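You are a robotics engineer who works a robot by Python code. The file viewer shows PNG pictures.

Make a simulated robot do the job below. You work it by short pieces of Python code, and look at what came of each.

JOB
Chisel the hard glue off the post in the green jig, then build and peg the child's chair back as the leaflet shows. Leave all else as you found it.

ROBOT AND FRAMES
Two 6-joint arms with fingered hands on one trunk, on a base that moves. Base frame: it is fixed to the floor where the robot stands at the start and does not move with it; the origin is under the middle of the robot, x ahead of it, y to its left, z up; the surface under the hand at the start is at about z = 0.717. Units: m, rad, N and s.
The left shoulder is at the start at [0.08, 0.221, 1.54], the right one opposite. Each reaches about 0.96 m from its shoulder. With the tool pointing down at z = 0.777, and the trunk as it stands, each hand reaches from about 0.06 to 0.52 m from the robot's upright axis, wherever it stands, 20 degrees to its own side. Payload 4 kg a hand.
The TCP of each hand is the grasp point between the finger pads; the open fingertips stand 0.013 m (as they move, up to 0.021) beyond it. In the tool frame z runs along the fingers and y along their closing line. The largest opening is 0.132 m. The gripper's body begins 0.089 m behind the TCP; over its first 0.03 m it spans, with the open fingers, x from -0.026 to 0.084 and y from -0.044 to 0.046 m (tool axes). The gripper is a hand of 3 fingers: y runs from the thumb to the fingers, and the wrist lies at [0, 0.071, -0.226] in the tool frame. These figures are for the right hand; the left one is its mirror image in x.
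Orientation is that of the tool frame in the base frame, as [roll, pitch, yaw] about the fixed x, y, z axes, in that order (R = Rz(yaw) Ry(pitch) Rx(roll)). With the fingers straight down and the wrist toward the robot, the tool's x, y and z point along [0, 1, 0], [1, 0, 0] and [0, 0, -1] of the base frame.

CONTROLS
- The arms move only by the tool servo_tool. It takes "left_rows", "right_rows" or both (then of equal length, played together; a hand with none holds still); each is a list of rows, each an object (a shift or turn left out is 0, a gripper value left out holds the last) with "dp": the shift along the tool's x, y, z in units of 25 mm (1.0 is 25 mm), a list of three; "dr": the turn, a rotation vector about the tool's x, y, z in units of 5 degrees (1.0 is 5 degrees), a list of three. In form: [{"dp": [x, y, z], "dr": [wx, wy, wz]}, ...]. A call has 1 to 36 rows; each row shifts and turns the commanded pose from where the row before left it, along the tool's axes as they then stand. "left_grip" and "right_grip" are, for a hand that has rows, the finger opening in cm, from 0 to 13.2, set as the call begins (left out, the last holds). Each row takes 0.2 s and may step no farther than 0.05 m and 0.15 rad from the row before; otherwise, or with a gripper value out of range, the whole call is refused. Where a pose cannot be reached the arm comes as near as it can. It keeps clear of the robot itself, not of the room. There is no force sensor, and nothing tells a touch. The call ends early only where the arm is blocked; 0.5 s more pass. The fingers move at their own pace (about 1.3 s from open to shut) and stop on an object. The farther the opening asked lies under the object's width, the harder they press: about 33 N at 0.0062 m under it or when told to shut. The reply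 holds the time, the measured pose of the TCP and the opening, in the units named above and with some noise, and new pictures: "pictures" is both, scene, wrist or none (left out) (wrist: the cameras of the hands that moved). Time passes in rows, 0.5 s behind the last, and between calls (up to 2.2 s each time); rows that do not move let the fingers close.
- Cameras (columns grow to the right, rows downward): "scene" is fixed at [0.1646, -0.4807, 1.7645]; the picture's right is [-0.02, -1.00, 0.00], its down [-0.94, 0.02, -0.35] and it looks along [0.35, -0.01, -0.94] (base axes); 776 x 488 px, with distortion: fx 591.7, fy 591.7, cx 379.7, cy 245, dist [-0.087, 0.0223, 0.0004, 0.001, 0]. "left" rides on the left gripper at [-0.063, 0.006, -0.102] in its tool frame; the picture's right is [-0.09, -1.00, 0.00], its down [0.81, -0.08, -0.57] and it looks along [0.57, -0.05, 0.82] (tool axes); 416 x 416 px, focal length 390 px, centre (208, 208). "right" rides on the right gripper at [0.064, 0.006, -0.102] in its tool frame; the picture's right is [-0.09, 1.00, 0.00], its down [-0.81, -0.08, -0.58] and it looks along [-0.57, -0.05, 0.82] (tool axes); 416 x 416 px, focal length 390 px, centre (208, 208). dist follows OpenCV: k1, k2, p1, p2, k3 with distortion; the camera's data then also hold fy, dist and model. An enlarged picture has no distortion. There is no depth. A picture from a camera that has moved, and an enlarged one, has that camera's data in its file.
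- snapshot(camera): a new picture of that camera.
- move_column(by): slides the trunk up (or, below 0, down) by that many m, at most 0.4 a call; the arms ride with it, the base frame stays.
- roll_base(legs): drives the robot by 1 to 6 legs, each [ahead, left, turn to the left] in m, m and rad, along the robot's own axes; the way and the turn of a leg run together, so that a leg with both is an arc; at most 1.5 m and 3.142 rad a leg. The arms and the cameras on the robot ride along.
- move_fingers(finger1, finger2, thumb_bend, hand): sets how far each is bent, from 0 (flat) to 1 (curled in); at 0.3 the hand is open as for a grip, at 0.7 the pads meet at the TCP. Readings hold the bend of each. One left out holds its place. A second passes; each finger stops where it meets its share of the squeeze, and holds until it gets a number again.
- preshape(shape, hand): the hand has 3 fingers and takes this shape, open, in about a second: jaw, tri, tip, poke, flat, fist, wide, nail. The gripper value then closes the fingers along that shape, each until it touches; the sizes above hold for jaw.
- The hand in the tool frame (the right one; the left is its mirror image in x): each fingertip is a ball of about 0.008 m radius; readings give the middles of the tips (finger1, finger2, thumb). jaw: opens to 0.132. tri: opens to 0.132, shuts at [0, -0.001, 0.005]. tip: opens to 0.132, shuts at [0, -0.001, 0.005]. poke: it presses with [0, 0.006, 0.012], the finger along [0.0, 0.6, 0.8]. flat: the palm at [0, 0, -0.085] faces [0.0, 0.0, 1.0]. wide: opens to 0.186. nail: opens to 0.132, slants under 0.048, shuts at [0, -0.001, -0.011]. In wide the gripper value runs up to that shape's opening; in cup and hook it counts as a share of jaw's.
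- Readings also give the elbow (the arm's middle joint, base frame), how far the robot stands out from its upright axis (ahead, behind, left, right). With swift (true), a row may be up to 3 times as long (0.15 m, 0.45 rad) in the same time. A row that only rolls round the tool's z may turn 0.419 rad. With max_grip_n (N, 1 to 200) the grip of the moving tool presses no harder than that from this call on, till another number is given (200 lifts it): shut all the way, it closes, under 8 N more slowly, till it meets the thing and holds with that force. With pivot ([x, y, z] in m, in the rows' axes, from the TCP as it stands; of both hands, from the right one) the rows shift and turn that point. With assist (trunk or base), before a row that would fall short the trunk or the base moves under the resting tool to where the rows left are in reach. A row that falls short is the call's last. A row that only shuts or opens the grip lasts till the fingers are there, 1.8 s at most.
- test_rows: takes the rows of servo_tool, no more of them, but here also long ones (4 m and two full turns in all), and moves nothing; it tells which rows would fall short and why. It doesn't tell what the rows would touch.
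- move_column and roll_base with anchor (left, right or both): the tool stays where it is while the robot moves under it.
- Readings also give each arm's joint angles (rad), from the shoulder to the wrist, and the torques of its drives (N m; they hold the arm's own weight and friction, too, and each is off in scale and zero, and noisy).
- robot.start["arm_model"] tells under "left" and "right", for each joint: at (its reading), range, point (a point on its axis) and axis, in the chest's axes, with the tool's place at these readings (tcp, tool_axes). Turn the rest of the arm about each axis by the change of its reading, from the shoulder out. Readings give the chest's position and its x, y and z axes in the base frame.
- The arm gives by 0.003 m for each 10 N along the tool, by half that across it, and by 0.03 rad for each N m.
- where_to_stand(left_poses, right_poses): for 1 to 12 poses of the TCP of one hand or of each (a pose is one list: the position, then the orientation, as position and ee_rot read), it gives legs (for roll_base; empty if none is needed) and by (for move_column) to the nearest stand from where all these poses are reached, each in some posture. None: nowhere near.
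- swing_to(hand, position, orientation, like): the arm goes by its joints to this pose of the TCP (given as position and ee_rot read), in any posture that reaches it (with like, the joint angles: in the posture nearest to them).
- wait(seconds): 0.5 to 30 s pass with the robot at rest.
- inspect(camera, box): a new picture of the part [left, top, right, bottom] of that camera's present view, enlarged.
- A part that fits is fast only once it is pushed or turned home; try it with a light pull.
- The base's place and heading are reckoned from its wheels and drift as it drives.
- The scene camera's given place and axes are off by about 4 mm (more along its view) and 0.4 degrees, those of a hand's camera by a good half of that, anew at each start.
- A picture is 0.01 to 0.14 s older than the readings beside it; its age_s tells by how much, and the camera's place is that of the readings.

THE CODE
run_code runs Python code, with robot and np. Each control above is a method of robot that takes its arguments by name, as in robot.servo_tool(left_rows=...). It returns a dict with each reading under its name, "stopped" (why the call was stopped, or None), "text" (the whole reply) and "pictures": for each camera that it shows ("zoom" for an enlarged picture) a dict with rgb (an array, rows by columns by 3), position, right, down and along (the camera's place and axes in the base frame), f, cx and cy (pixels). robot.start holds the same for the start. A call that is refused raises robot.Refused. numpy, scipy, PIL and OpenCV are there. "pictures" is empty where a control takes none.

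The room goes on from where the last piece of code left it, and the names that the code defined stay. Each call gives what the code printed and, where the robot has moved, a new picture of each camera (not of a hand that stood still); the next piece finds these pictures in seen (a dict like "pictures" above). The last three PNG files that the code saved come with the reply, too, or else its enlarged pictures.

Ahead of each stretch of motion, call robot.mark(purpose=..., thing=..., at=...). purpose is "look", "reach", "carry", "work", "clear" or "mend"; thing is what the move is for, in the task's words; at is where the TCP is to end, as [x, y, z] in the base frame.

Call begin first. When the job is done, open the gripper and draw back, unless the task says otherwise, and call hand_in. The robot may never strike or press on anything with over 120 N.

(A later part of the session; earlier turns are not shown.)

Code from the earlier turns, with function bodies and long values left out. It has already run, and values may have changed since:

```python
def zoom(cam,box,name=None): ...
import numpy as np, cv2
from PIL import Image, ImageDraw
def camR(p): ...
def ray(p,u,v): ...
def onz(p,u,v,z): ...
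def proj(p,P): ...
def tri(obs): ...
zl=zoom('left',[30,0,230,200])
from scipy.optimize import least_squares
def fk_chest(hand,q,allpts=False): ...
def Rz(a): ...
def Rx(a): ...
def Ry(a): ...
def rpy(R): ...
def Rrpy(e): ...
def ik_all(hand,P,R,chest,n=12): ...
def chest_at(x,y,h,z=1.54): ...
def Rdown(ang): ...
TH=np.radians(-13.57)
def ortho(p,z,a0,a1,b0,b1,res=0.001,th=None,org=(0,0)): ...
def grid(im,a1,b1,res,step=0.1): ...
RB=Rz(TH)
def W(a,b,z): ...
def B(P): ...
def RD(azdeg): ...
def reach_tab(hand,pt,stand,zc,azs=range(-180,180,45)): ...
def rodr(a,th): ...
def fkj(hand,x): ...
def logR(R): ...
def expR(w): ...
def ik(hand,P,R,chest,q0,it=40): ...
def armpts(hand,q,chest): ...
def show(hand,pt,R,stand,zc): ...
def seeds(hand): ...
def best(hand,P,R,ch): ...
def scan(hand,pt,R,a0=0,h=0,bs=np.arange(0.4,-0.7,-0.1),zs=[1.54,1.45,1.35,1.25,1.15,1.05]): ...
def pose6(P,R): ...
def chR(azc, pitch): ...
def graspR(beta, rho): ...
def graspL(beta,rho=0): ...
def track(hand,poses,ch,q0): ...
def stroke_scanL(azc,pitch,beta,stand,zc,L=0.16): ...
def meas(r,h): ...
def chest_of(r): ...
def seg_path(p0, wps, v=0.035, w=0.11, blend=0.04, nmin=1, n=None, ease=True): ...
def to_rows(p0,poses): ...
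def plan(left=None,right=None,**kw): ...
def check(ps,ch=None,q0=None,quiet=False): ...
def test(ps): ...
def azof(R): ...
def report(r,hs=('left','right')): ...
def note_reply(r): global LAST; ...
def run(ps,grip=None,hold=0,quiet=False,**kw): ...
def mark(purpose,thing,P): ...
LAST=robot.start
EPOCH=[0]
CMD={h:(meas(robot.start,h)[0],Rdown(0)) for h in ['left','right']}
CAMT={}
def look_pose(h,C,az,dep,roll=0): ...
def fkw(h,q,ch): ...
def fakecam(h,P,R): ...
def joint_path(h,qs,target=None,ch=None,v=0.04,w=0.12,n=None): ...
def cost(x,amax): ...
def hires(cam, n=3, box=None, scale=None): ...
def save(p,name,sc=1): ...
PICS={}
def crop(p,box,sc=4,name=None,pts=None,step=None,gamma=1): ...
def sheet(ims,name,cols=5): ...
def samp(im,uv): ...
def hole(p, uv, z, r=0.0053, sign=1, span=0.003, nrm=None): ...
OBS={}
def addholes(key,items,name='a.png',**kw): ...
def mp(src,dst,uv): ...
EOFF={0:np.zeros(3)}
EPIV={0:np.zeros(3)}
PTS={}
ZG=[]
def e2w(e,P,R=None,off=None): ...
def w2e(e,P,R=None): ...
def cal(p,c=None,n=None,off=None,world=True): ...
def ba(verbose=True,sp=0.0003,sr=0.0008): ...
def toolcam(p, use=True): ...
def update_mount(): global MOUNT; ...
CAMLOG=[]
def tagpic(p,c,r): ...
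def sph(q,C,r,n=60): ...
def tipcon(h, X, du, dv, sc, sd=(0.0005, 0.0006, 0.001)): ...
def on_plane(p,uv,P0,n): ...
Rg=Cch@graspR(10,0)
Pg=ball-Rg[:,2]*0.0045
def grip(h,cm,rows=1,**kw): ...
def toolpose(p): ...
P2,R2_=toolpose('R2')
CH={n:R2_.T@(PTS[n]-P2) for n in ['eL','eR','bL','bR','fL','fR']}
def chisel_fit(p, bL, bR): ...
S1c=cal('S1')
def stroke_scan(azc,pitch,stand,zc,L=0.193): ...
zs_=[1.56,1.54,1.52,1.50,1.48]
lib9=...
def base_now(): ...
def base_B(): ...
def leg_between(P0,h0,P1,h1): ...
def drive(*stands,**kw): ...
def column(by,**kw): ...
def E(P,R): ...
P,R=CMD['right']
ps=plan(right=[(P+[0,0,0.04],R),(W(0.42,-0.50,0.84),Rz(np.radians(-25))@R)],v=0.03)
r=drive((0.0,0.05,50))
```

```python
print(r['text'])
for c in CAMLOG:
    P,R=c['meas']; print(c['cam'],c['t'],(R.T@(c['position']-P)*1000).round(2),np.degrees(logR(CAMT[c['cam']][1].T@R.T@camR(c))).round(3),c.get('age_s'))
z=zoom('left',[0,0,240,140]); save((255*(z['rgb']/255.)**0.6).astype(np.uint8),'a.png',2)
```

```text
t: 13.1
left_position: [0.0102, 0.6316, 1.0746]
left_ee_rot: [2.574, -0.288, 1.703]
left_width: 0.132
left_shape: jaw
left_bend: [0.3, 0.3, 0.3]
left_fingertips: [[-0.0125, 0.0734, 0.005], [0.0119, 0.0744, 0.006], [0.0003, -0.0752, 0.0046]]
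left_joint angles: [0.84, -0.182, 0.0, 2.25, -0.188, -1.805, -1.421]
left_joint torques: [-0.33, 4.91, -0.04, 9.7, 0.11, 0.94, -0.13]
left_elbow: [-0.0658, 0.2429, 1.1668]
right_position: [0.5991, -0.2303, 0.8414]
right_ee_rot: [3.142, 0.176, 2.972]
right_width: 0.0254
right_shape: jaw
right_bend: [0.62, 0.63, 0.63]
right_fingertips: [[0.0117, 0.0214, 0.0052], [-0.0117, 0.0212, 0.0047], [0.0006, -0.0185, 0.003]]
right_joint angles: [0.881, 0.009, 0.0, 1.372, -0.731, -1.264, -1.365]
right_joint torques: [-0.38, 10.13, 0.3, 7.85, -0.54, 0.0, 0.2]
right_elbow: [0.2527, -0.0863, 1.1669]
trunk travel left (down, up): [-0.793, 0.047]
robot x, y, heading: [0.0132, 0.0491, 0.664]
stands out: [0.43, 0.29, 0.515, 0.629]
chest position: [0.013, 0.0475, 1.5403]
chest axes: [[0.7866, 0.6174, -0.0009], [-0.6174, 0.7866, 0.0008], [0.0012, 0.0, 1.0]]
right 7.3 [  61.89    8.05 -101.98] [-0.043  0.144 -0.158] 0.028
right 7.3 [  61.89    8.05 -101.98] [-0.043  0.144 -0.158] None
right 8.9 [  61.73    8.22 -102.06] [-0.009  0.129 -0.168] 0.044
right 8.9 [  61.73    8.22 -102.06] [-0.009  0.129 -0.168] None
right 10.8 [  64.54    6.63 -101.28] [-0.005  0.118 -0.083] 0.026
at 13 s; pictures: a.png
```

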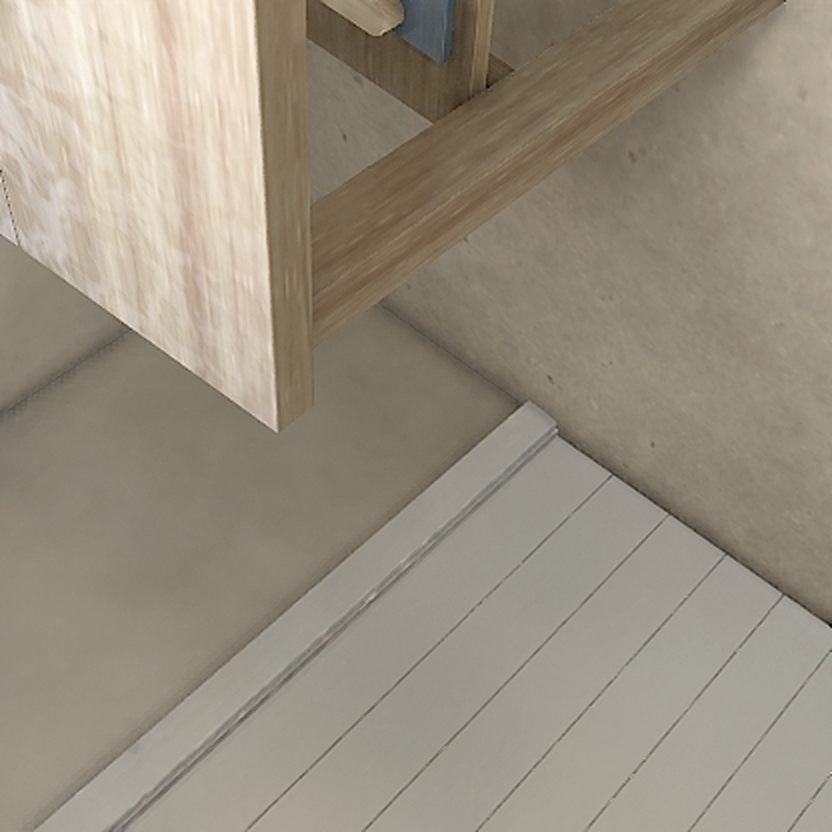

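```python
def orth(p,z,a0,a1,b0,b1,res,name=None,step=0.01,pts=None,gamma=1):
    q=cal(p); im=ortho(q,z,a0,a1,b0,b1,res)
    if gamma!=1: im=(255*(im/255.)**gamma).astype(np.uint8)
    I=Image.fromarray(im); d=ImageDraw.Draw(I)
    for a in np.arange(np.floor(a1/step)*step,a0,-step):
        y=(a1-a)/res; d.line([0,y,10,y],fill=(0,255,255)); d.text((12,y-5),'%.3f'%a,fill=(0,0,255))
    for b in np.arange(np.floor(b1/step)*step,b0,-step):
        x=(b1-b)/res; d.line([x,0,x,10],fill=(0,255,255)); d.text((x-15,11),'%.3f'%b,fill=(0,0,255))
    if pts is not None:
        for a,b in pts:
            x,y=(b1-b)/res,(a1-a)/res; d.ellipse([x-1.5,y-1.5,x+1.5,y+1.5],fill=(0,255,0))
    if name: I.save(name)
    return I
orth('S1post',0.7482,0.60,0.66,-0.42,-0.05,0.00025,'a.png')
def sync(h): CMD[h]=meas(LAST,h)
sync('left'); sync('right')
ET=np.array([-0.1882,0.0006,0.0389]); GR=graspR(10.5,0)
def chisel_pose(a,b,z,azc=-87,pitch=13):
    R=chR(azc,pitch)@GR; return E(W(a,b,z)-R@ET,R)
tp=chisel_pose(0.620,-0.050,0.772); print(B(tp[0]))
ps=plan(right=[tp]); check(ps); test(ps)
```

```text
[0.6096 0.136  0.8191]
right rows 17 err 0.0000 margin (0.12, 4, 12) dq 0.11 elbow z 1.17 q [ 0.57  0.42  0.75  0.22 -1.83  0.24]
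every row is in reach
right fingertips at the last pose, as now bent (base frame): [[0.649, -0.004, 0.814], [0.643, -0.027, 0.813], [0.607, -0.008, 0.816]]
at 13 s; pictures: scene, a.png
```

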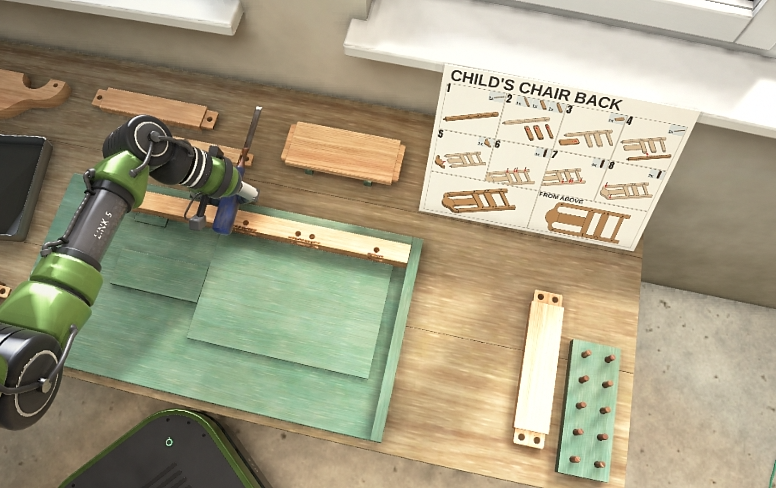

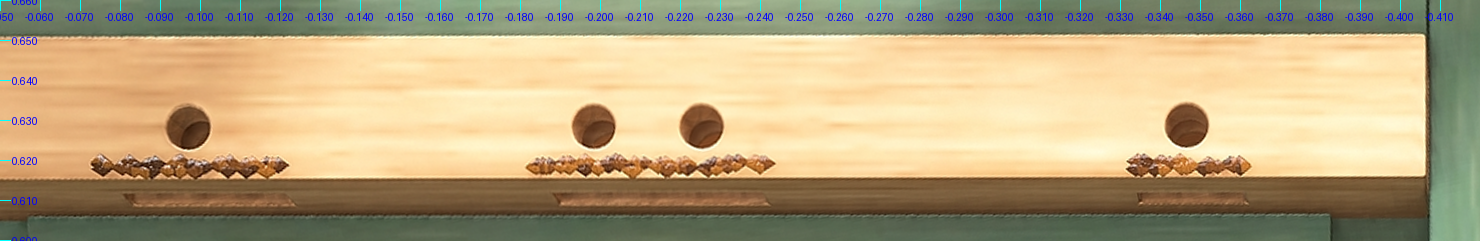

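```python
tp=chisel_pose(0.6185,-0.052,0.768)
ps=plan(right=[tp]); mark('carry','chisel',tp[0])
r=run(ps,pictures='wrist')
PICS['R4']=hires('right',3); save(PICS['R4'],'a.png')
PICS['S4']=hires('scene',6,box=(190,190,310,265)); save(PICS['S4'],'b.png')
```

```text
right B [0.6085 0.1311 0.8174] az 3.0 err mm [ 0.4 -2.9  2.3] deg [-0.1   0.2  -0.01] w 0.0253 q [ 0.59  0.39  0.79  0.21 -1.85  0.24]
t 17.1 stopped None chest z 1.5401 base [0.0132, 0.0491, 0.664]
at 17 s; pictures: scene, right, a.png, b.png
```

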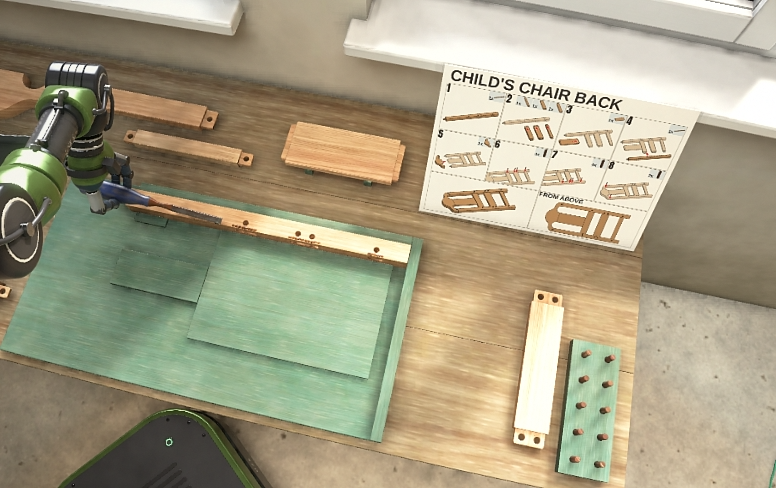

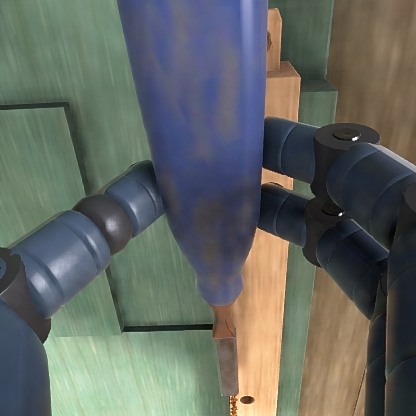

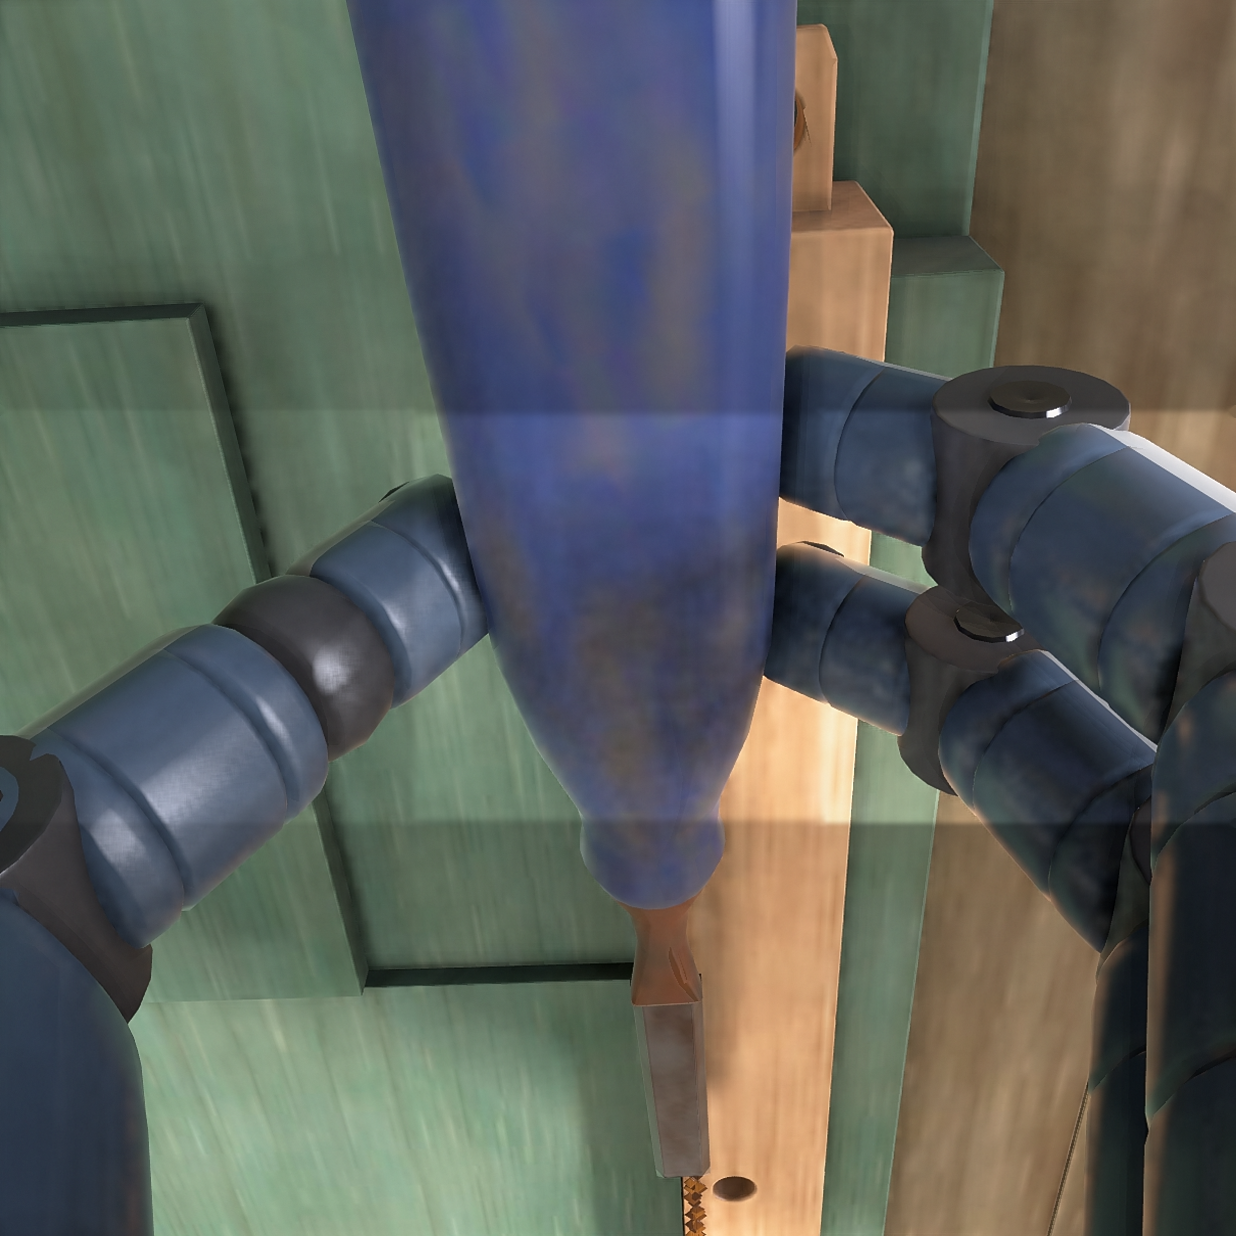

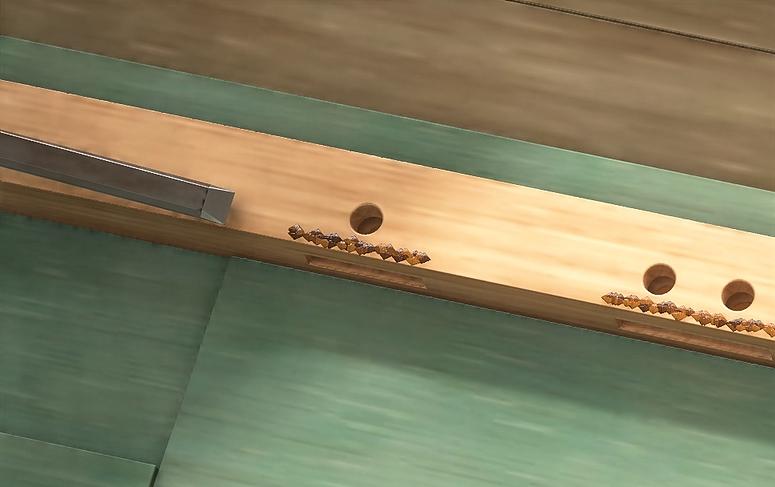

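```python
def at(key,P):
    return proj(cal(key),P)
def views(P,keys,name,r=20,sc=6,gamma=1):
    ims=[]
    for X in np.reshape(P,(-1,3)):
        for k in keys:
            u,v=at(k,X); ims.append(crop(PICS[k],(u-r,v-r,u+r,v+r),sc,step=10,gamma=gamma))
    sheet(ims,name,cols=6)
R4c=cal('R4')
Pq=[onz(R4c,892,228,0.7482),onz(R4c,1004,270,0.7395),onz(R4c,190,318,0.7265)]
views(Pq,['R4','L0','S1'],'a.png',r=20,sc=6)
crop(PICS['R4'],(620,1130,780,1236),7,'b.png',step=10)
crop(PICS['S4'],(180,165,260,240),10,'c.png',step=10)
```

```text
at 17 s; pictures: a.png, b.png, c.png
```

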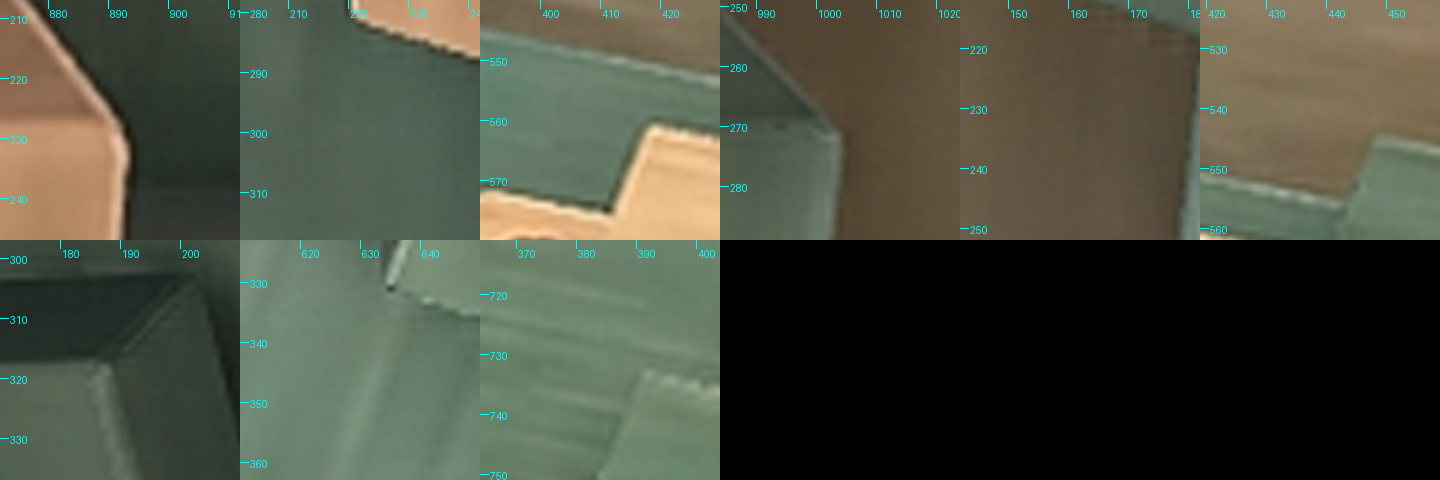

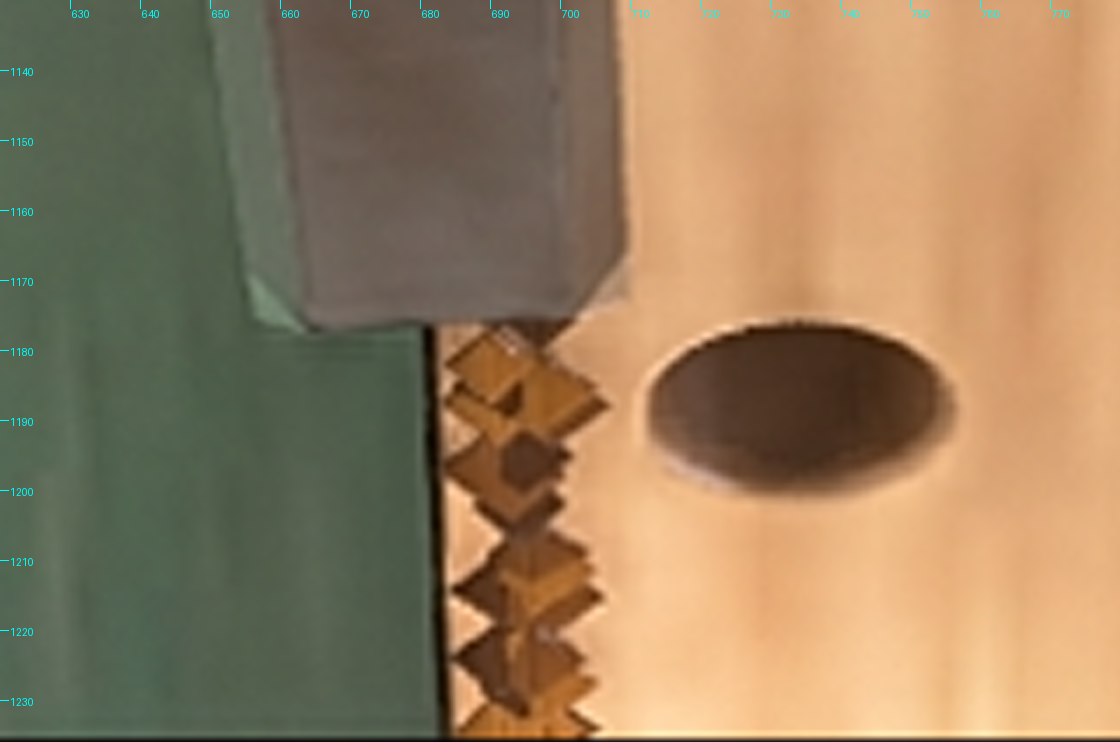

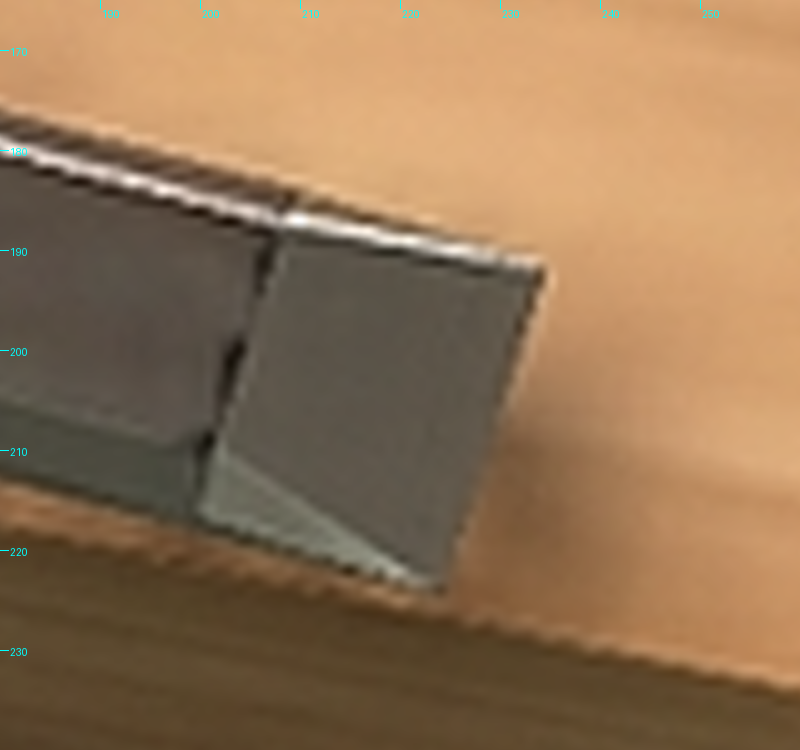

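```python
for n,a,b,c in [('pLF',(892.5,228.5),(418,560.5),mp(zl,PICS['L0'],(92.6,196.3))),('fenL',(1004,270.3),(448.3,544.5),mp(zl,PICS['L0'],(51.5,148))),('padFL',(188.5,317),(391,732.5),(634.5,331.3))]:
    OBS[('R4',n)]=np.array(a,float); OBS[('S1',n)]=np.array(b,float); OBS[('L0',n)]=np.array(c,float)
addholes('R4',[('p1a',(734,1188),0.748)]); addholes('S4',[('p1a',(366,218),0.748),('p1b',(659,279),0.748)])
OBS[('R4','e4L')]=np.array((709.7,1172.5));OBS[('R4','e4R')]=np.array((656.5,1176.5));OBS[('S4','e4L')]=np.array((234.7,191.3));OBS[('S4','e4R')]=np.array((224.5,224.3))
ZG[1]+=['pLF']
ba()
P4,R4_=toolpose('R4'); e,x,f=chisel_fit(PICS['R4'],(701.5,1175.3),(663.7,1177.5)); print(e,x,B(P4+R4_@e))
```

```text
R4 p1a [ 734.  1188.6] r 5.60 e 0.07
S4 p1a [365.9 218.9] r 5.49 e 0.04
S4 p1b [658.9 278.9] r 5.48 e 0.05
cost 13.4
left [0.54 2.14 2.24] [-0.094  0.076 -0.139] +- [1.53 1.66 0.99] [0.186 0.198 0.13 ]
right [-0.14 -0.16 -0.09] [ 0.036  0.057 -0.03 ] +- [0.6  0.7  0.88] [0.109 0.103 0.092]
scene [2.42 2.25 0.54] [-0.082 -0.038 -0.096] +- [2.84 3.12 2.48] [0.17  0.145 0.081]
epoch 1 [0.37 3.52] -0.695 +- [1.21 2.02] 0.119
L0 max res mm 0.05 pLF [0.03 0.02 0.02] [ 0.001  0.007 -0.004]
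L1 max res mm 0.01 p2a [-0.02  0.02  0.01] [-0.005 -0.004 -0.001]
R0 max res mm 0.14 bL [0.1  0.   0.15] [ 0.013  0.016 -0.012]
R1 max res mm 0.09 fL [ 0.15 -0.04 -0.17] [-0.012  0.008  0.004]
R2 max res mm 0.08 eL [-0.12  0.09 -0.05] [-0.012 -0.01   0.009]
R4 max res mm 0.03 p1a [ 0.   -0.05  0.08] [ 0.012 -0.004 -0.002]
S1 max res mm 0.64 eL
S1post max res mm 0.57 pTN
S4 max res mm 0.15 e4L
      bL [ 0.5623 -0.5554  0.7213] [0.5 0.5 1. ]
      bR [ 0.561  -0.5635  0.7212] [0.6 0.5 1. ]
      c1 [0.8482 0.4029 0.74  ] [104.6  93.4 141.4]
      c2 [0.8534 0.6675 0.74  ] [251.1  12.6 141.4]
     e4L [ 0.621  -0.0581  0.7684] [1.  1.1 1.1]
     e4R [ 0.609  -0.0586  0.7687] [1.  1.1 1.1]
      eL [ 0.5704 -0.5549  0.7181] [0.6 0.5 1. ]
      eR [ 0.5684 -0.5667  0.7182] [0.6 0.5 1. ]
      fL [ 0.4802 -0.5401  0.7215] [0.6 0.5 1. ]
      fR [ 0.478  -0.5506  0.7221] [0.6 0.5 1.1]
    fenL [0.6704 0.1332 0.739 ] [1.4 1.6 1.1]
    fenO [ 0.6709 -0.4257  0.7395] [0.7 0.6 1.2]
      m1 [0.8487 0.3081 0.7205] [2.2 2.2 1.2]
      m2 [0.845  0.0554 0.7205] [1.7 1.4 1.2]
      n1 [0.7727 0.2057 0.7205] [1.8 1.9 1.2]
      n2 [ 0.7715 -0.0471  0.7205] [1.3 1.2 1.2]
     p1a [ 0.628  -0.0967  0.7489] [0.9 1.  1.1]
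     p1b [ 0.6282 -0.1981  0.7489] [0.8 0.8 1.1]
     p1c [ 0.6283 -0.2251  0.7489] [0.8 0.8 1.1]
     p1d [ 0.6285 -0.3465  0.7489] [0.6 0.6 1.1]
     p1t [0.6335 0.1572 0.7352] [1.5 1.9 2.5]
     p2a [0.3982 0.5792 0.7368] [1.8 1.4 2.1]
     p2b [0.3975 0.6807 0.7368] [2.1 1.5 2.1]
     p2c [0.3974 0.7077 0.7368] [2.2 1.5 2.1]
     p2d [0.3966 0.8287 0.7368] [2.6 1.8 2.1]
     p2t [0.4043 0.3272 0.7241] [1.4 2.6 1.8]
     pLF [0.6505 0.143  0.7489] [1.4 1.7 1.1]
     pTF [ 0.6514 -0.406   0.7489] [0.6 0.6 1.1]
     pTN [ 0.6161 -0.4062  0.7488] [0.5 0.6 1.1]
   padFL [0.5359 0.1282 0.7258] [1.2 1.7 1.2]
    plat [ 0.6149 -0.3814  0.7224] [0.6 0.6 1.4]
      w1 [ 0.6144 -0.6574  0.7205] [0.7 0.6 1.2]
      w2 [ 0.6144 -0.6842  0.7204] [0.7 0.7 1.2]
      w3 [ 0.3619 -0.6576  0.7205] [0.8 0.7 1.2]
      w4 [ 0.3619 -0.6845  0.7205] [0.9 0.7 1.2]
[-0.1883 -0.0003  0.0383] [0.2935 0.318 ] [ 0.6151 -0.0572  0.7692]
at 17 s; pictures: none, as the robot has not moved
```

```python
ps=None
REF=(CMD['right'][0].copy(),CMD['right'][1].copy(),np.array([0.615,-0.058,0.7686]))
def tipcmd(a,b,z):
    d=W(*(np.array([a,b,z])-REF[2])); return (REF[0]+Rz(-EOFF[EPOCH[0]][2])@d,REF[1])
def ga(b): return 0.618-0.0016*(b+0.1)
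p1=seg_path(CMD['right'],[tipcmd(ga(-0.06),-0.060,0.753)],v=0.008,ease=False)
p2=seg_path(p1[-1],[tipcmd(ga(-0.063),-0.063,0.7462)],v=0.003,ease=False)
p3=seg_path(p2[-1],[tipcmd(ga(-0.095),-0.095,0.7462)],v=0.004,ease=False)
ps={'right':p1+p2+p3}; check(ps)
mark('work','hard glue on the post',p3[-1][0])
tq0=np.array(LAST['right_joint torques'])
r=run(ps,pictures='wrist'); print(tq0,r['right_joint torques'])
PICS['R5']=hires('right',6,box=(190,346,260,416)); save(PICS['R5'],'a.png',2)
PICS['S5']=hires('scene',6,box=(190,190,310,265)); save(PICS['S5'],'b.png',1.5)
```

```text
right rows 14 err 0.0000 margin (0.23, 4, 0) dq 0.12 elbow z 1.22 q [ 0.66  0.45  0.6   0.16 -1.74  0.15]
right B [0.6131 0.096  0.7931] az 3.0 err mm [ 1.5 -1.   0.4] deg [-0.1   0.2  -0.01] w 0.0254 q [ 0.66  0.44  0.64  0.16 -1.75  0.15]
t 20.4 stopped None chest z 1.5401 base [0.0132, 0.0491, 0.664]
[ 0.37 15.25  0.33  7.46  0.29 -0.66  0.06] [0.57, 16.16, 0.28, 6.18, 0.03, -0.52, 0.04]
at 20 s; pictures: scene, right, a.png, b.png
```

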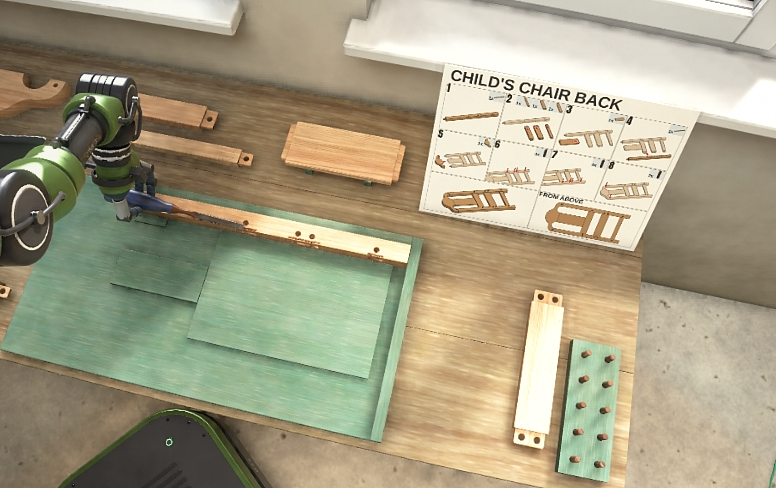

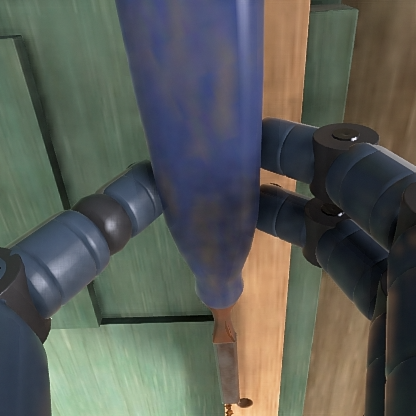

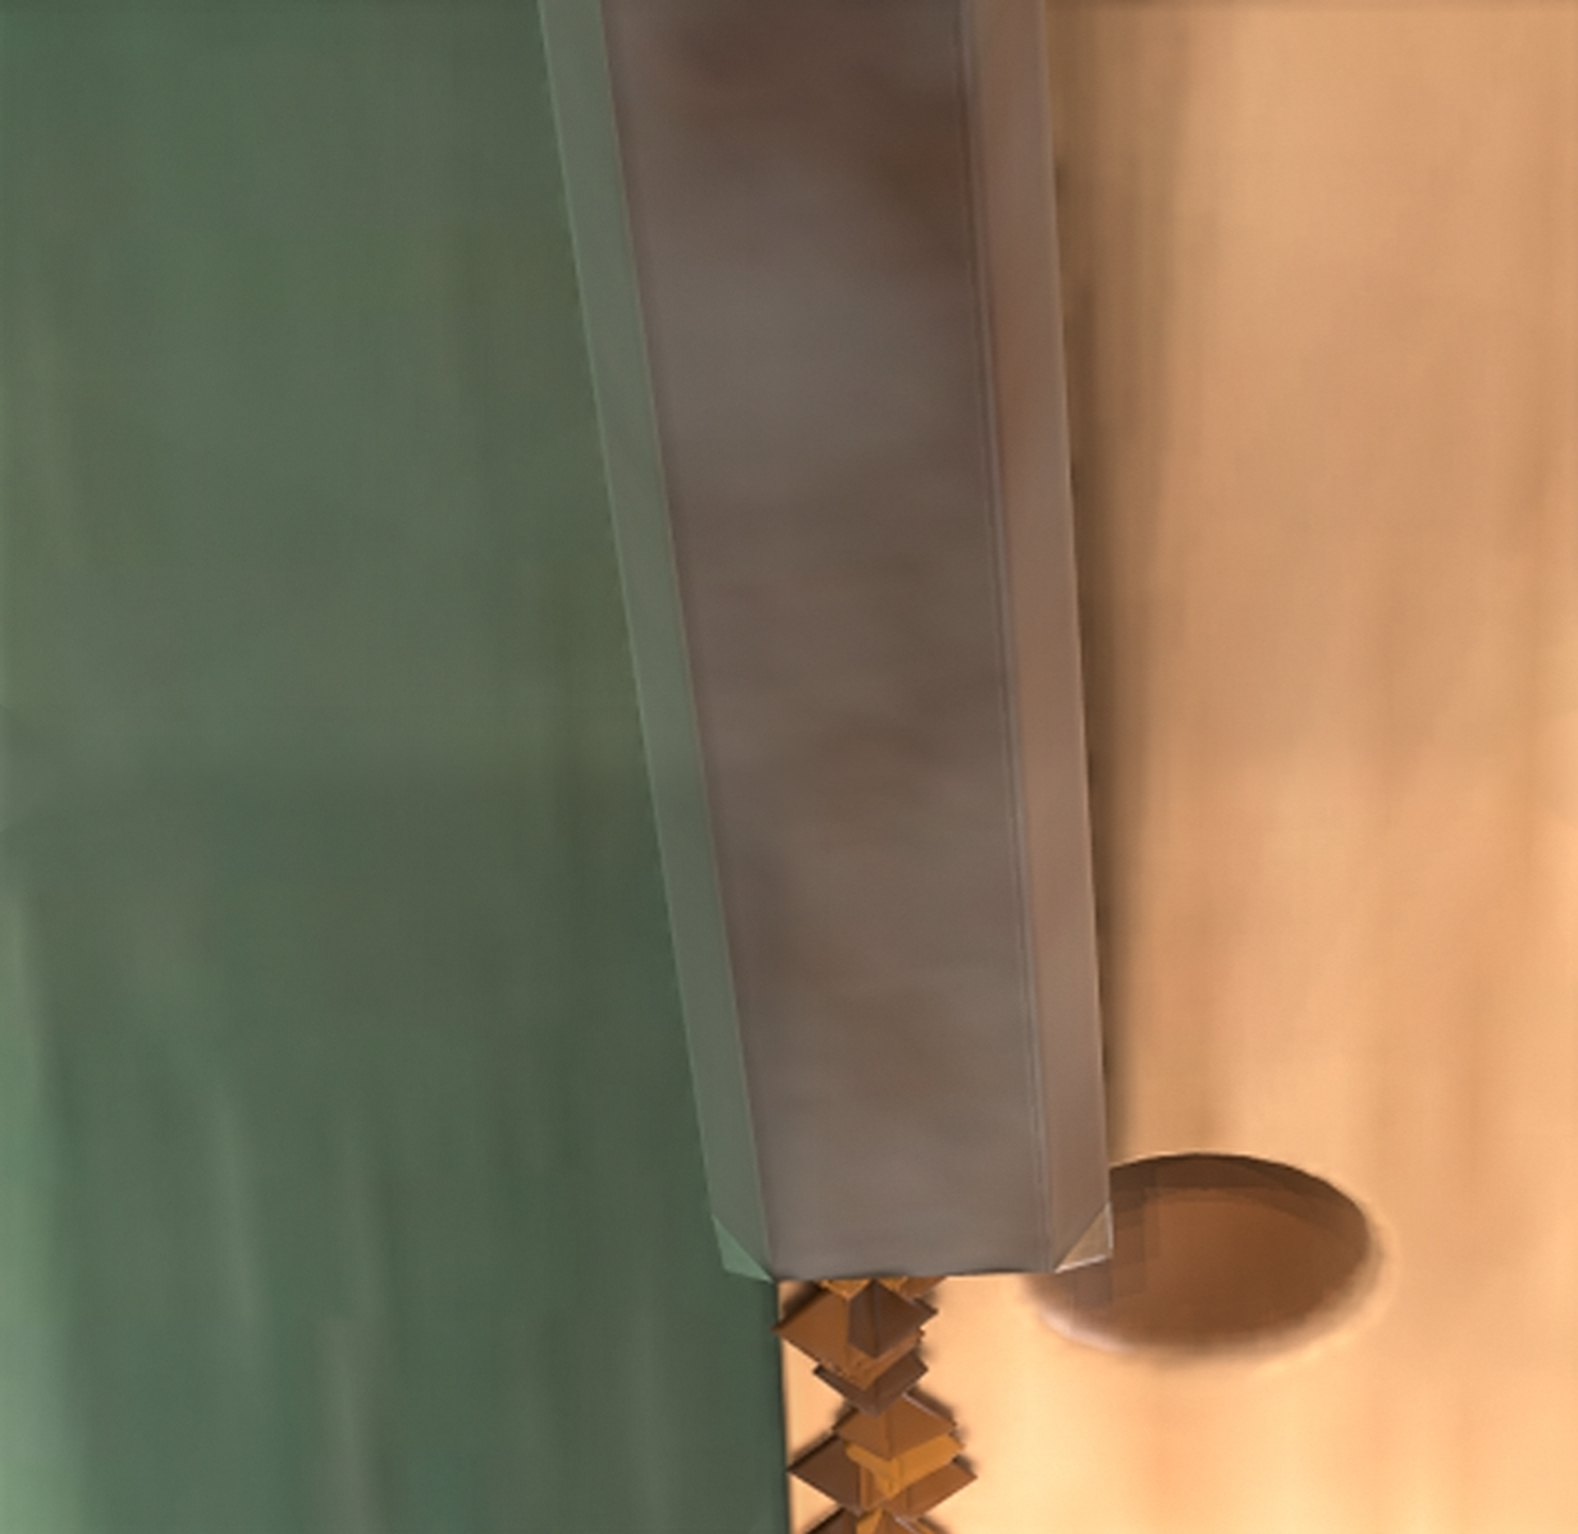

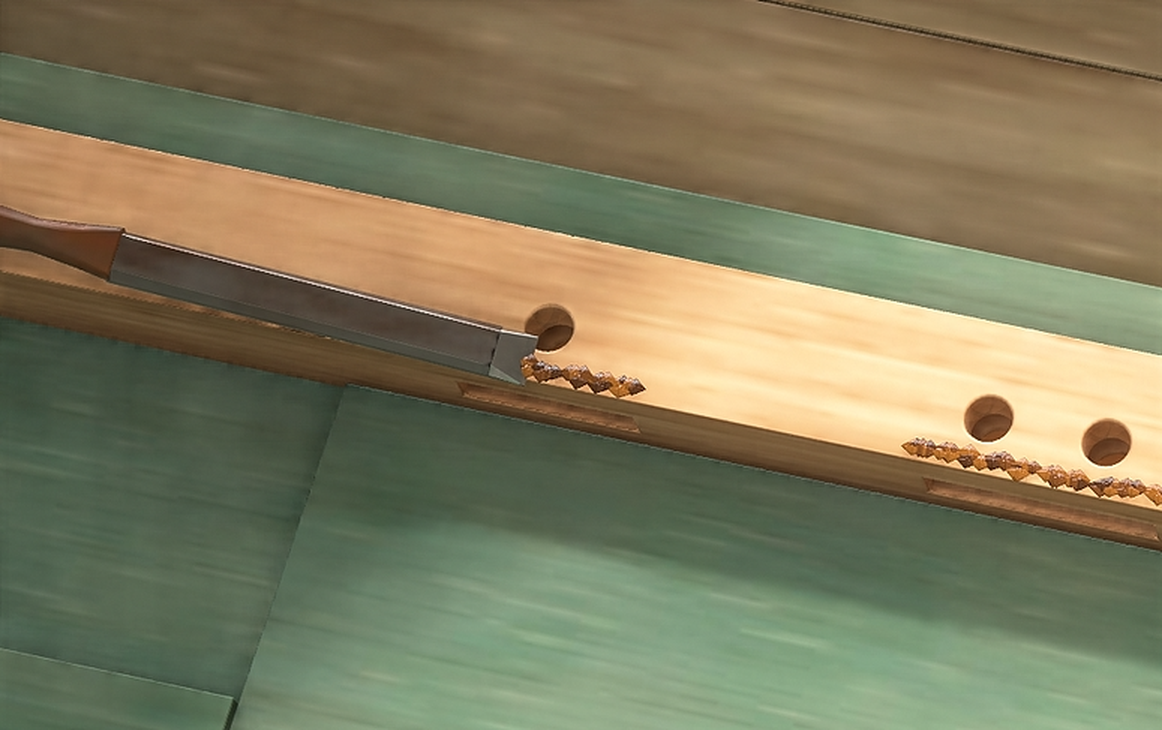

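```python
print(chisel_fit(PICS['R5'],(1056/2,1271/2),(775/2,1281/2)))
def ga(b): return 0.6168-0.0016*(b+0.1)
p3=seg_path(CMD['right'],[tipcmd(ga(-0.1),-0.105,0.7465),tipcmd(ga(-0.128),-0.128,0.7465)],v=0.004,ease=False,blend=0.002)
p4=seg_path(p3[-1],[tipcmd(ga(-0.174),-0.174,0.7465)],v=0.010,ease=False)
ps={'right':p3+p4}; check(ps)
mark('work','hard glue on the post',p4[-1][0])
r=run(ps,pictures='wrist'); print(r['right_joint torques'])
PICS['R6']=hires('right',6,box=(195,352,255,412)); save(PICS['R6'],'a.png',1)
PICS['S6']=hires('scene',6,box=(205,190,325,265)); save(PICS['S6'],'b.png',2)
```

```text
(array([-0.1891,  0.0002,  0.0333]), array([-1.2301,  0.1593]), array([-1.3959,  0.7981,  1.4187, -0.7675]))
right rows 14 err 0.0000 margin (0.21, 4, 12) dq 0.02 elbow z 1.21 q [ 0.82  0.38  0.71  0.05 -1.8   0.01]
right B [0.6129 0.0164 0.7929] az 3.0 err mm [ 1.4 -1.7 -0.1] deg [-0.1   0.09 -0.01] w 0.0254 q [ 0.83  0.37  0.74  0.05 -1.81  0.  ]
t 23.6 stopped None chest z 1.5407 base [0.0132, 0.0491, 0.664]
[0.29, 14.79, 0.13, 6.55, 0.02, -0.66, -0.01]
at 24 s; pictures: scene, right, a.png, b.png
```

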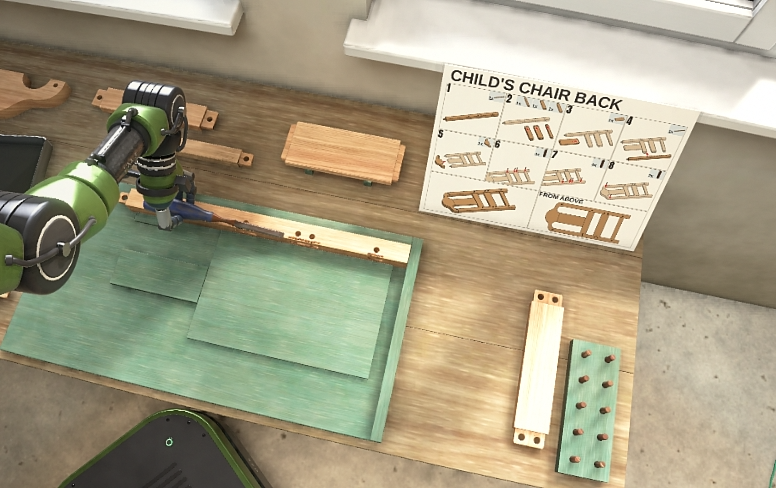

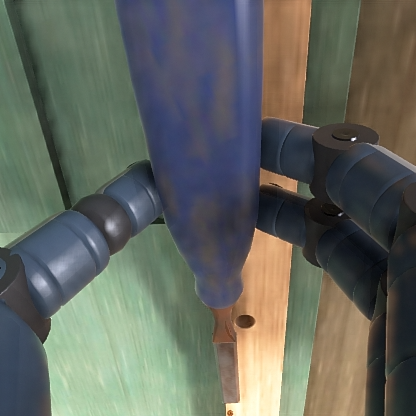

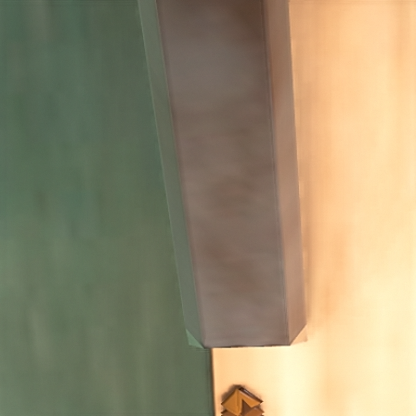

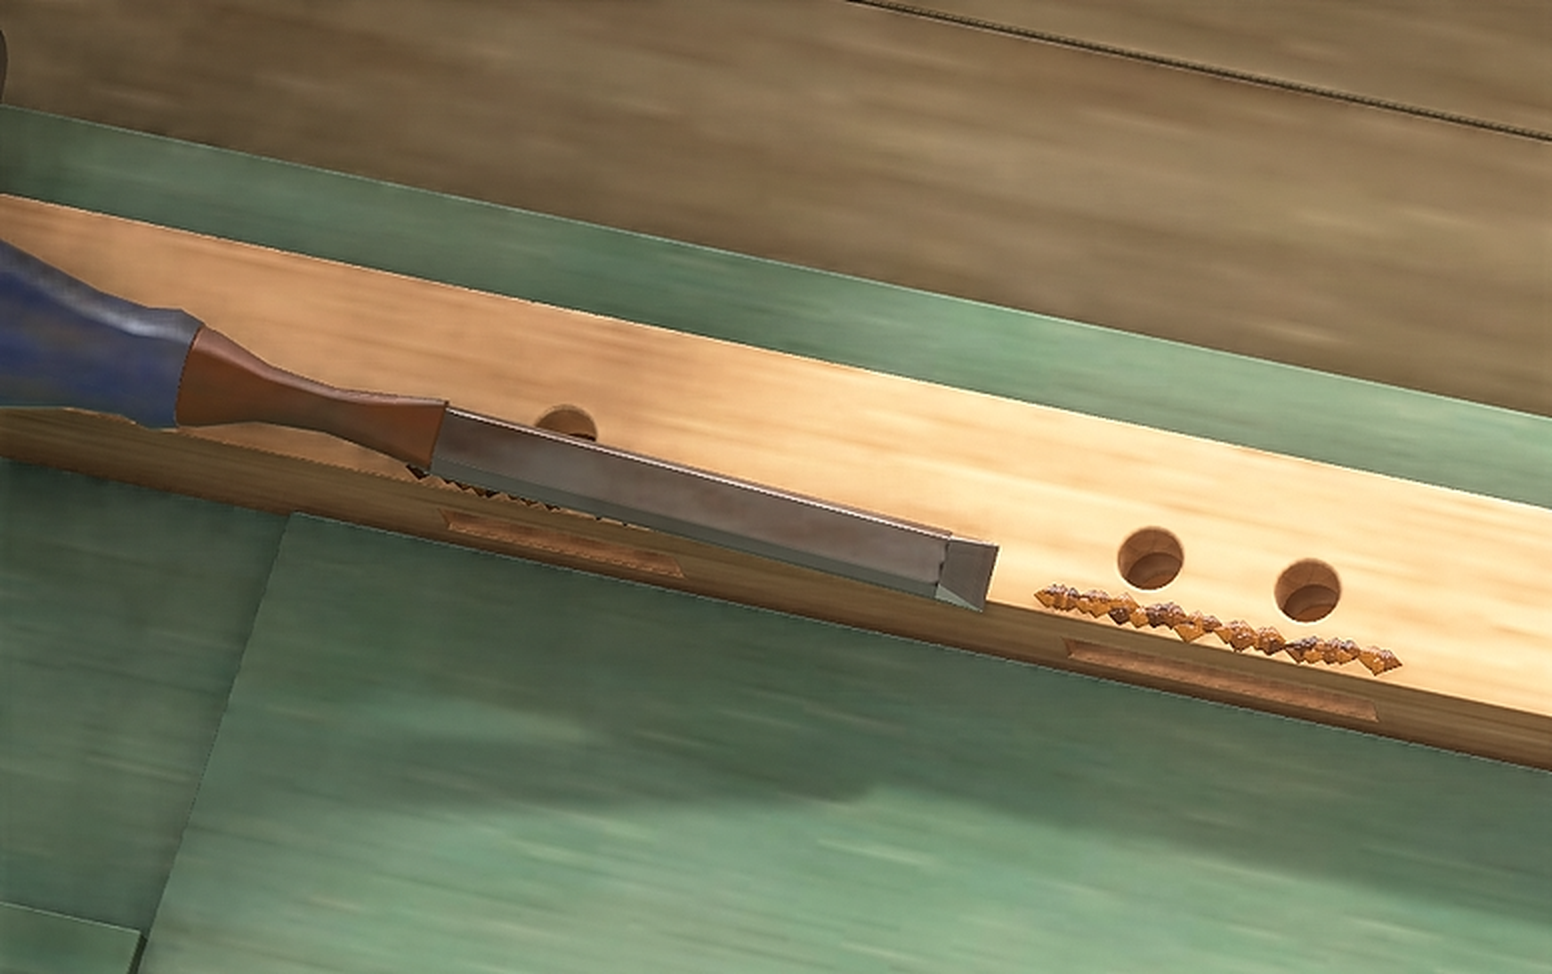

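```python
for k in ['R4','R5','R6']:
    p=PICS[k]; print(k,np.degrees(RB.T@logR(camR(p)@camR(PICS['R4']).T)).round(3),B(toolpose(k)[0]),B(e2w(1,p['cmd'][0])),B(e2w(1,p['meas'][0])))
print(B(tri([(cal('S6'),999/2,546/2),(cal('R6'),307,339)])[0]),B(tri([(cal('S6'),983/2,611/2),(cal('R6'),188,344)])[0]))
print(chisel_fit(PICS['R6'],(290,344.5),(203,347.5)))
A=orth('S6',0.7489,0.605,0.64,-0.135,-0.06,0.00006); B_=orth('S1post',0.7489,0.605,0.64,-0.135,-0.06,0.00006); sheet([A,B_],'a.png',1)
```

```text
R4 [0. 0. 0.] [0.6082 0.129  0.8159] [0.6086 0.1302 0.8151] [0.609  0.1273 0.8174]
R5 [-0.057  0.094  0.072] [0.6121 0.0926 0.7931] [0.6116 0.0932 0.7927] [0.6131 0.0921 0.7931]
R6 [-0.065 -0.002 -0.087] [0.6109 0.0155 0.7914] [0.6106 0.0142 0.793 ] [0.6119 0.0125 0.7929]
[ 0.6245 -0.1732  0.7487] [ 0.6126 -0.1737  0.7487]
(array([-0.189 ,  0.0002,  0.0336]), array([-1.1197,  0.1518]), array([-1.585 ,  0.4663,  1.6001, -0.4307]))
at 24 s; pictures: a.png
```

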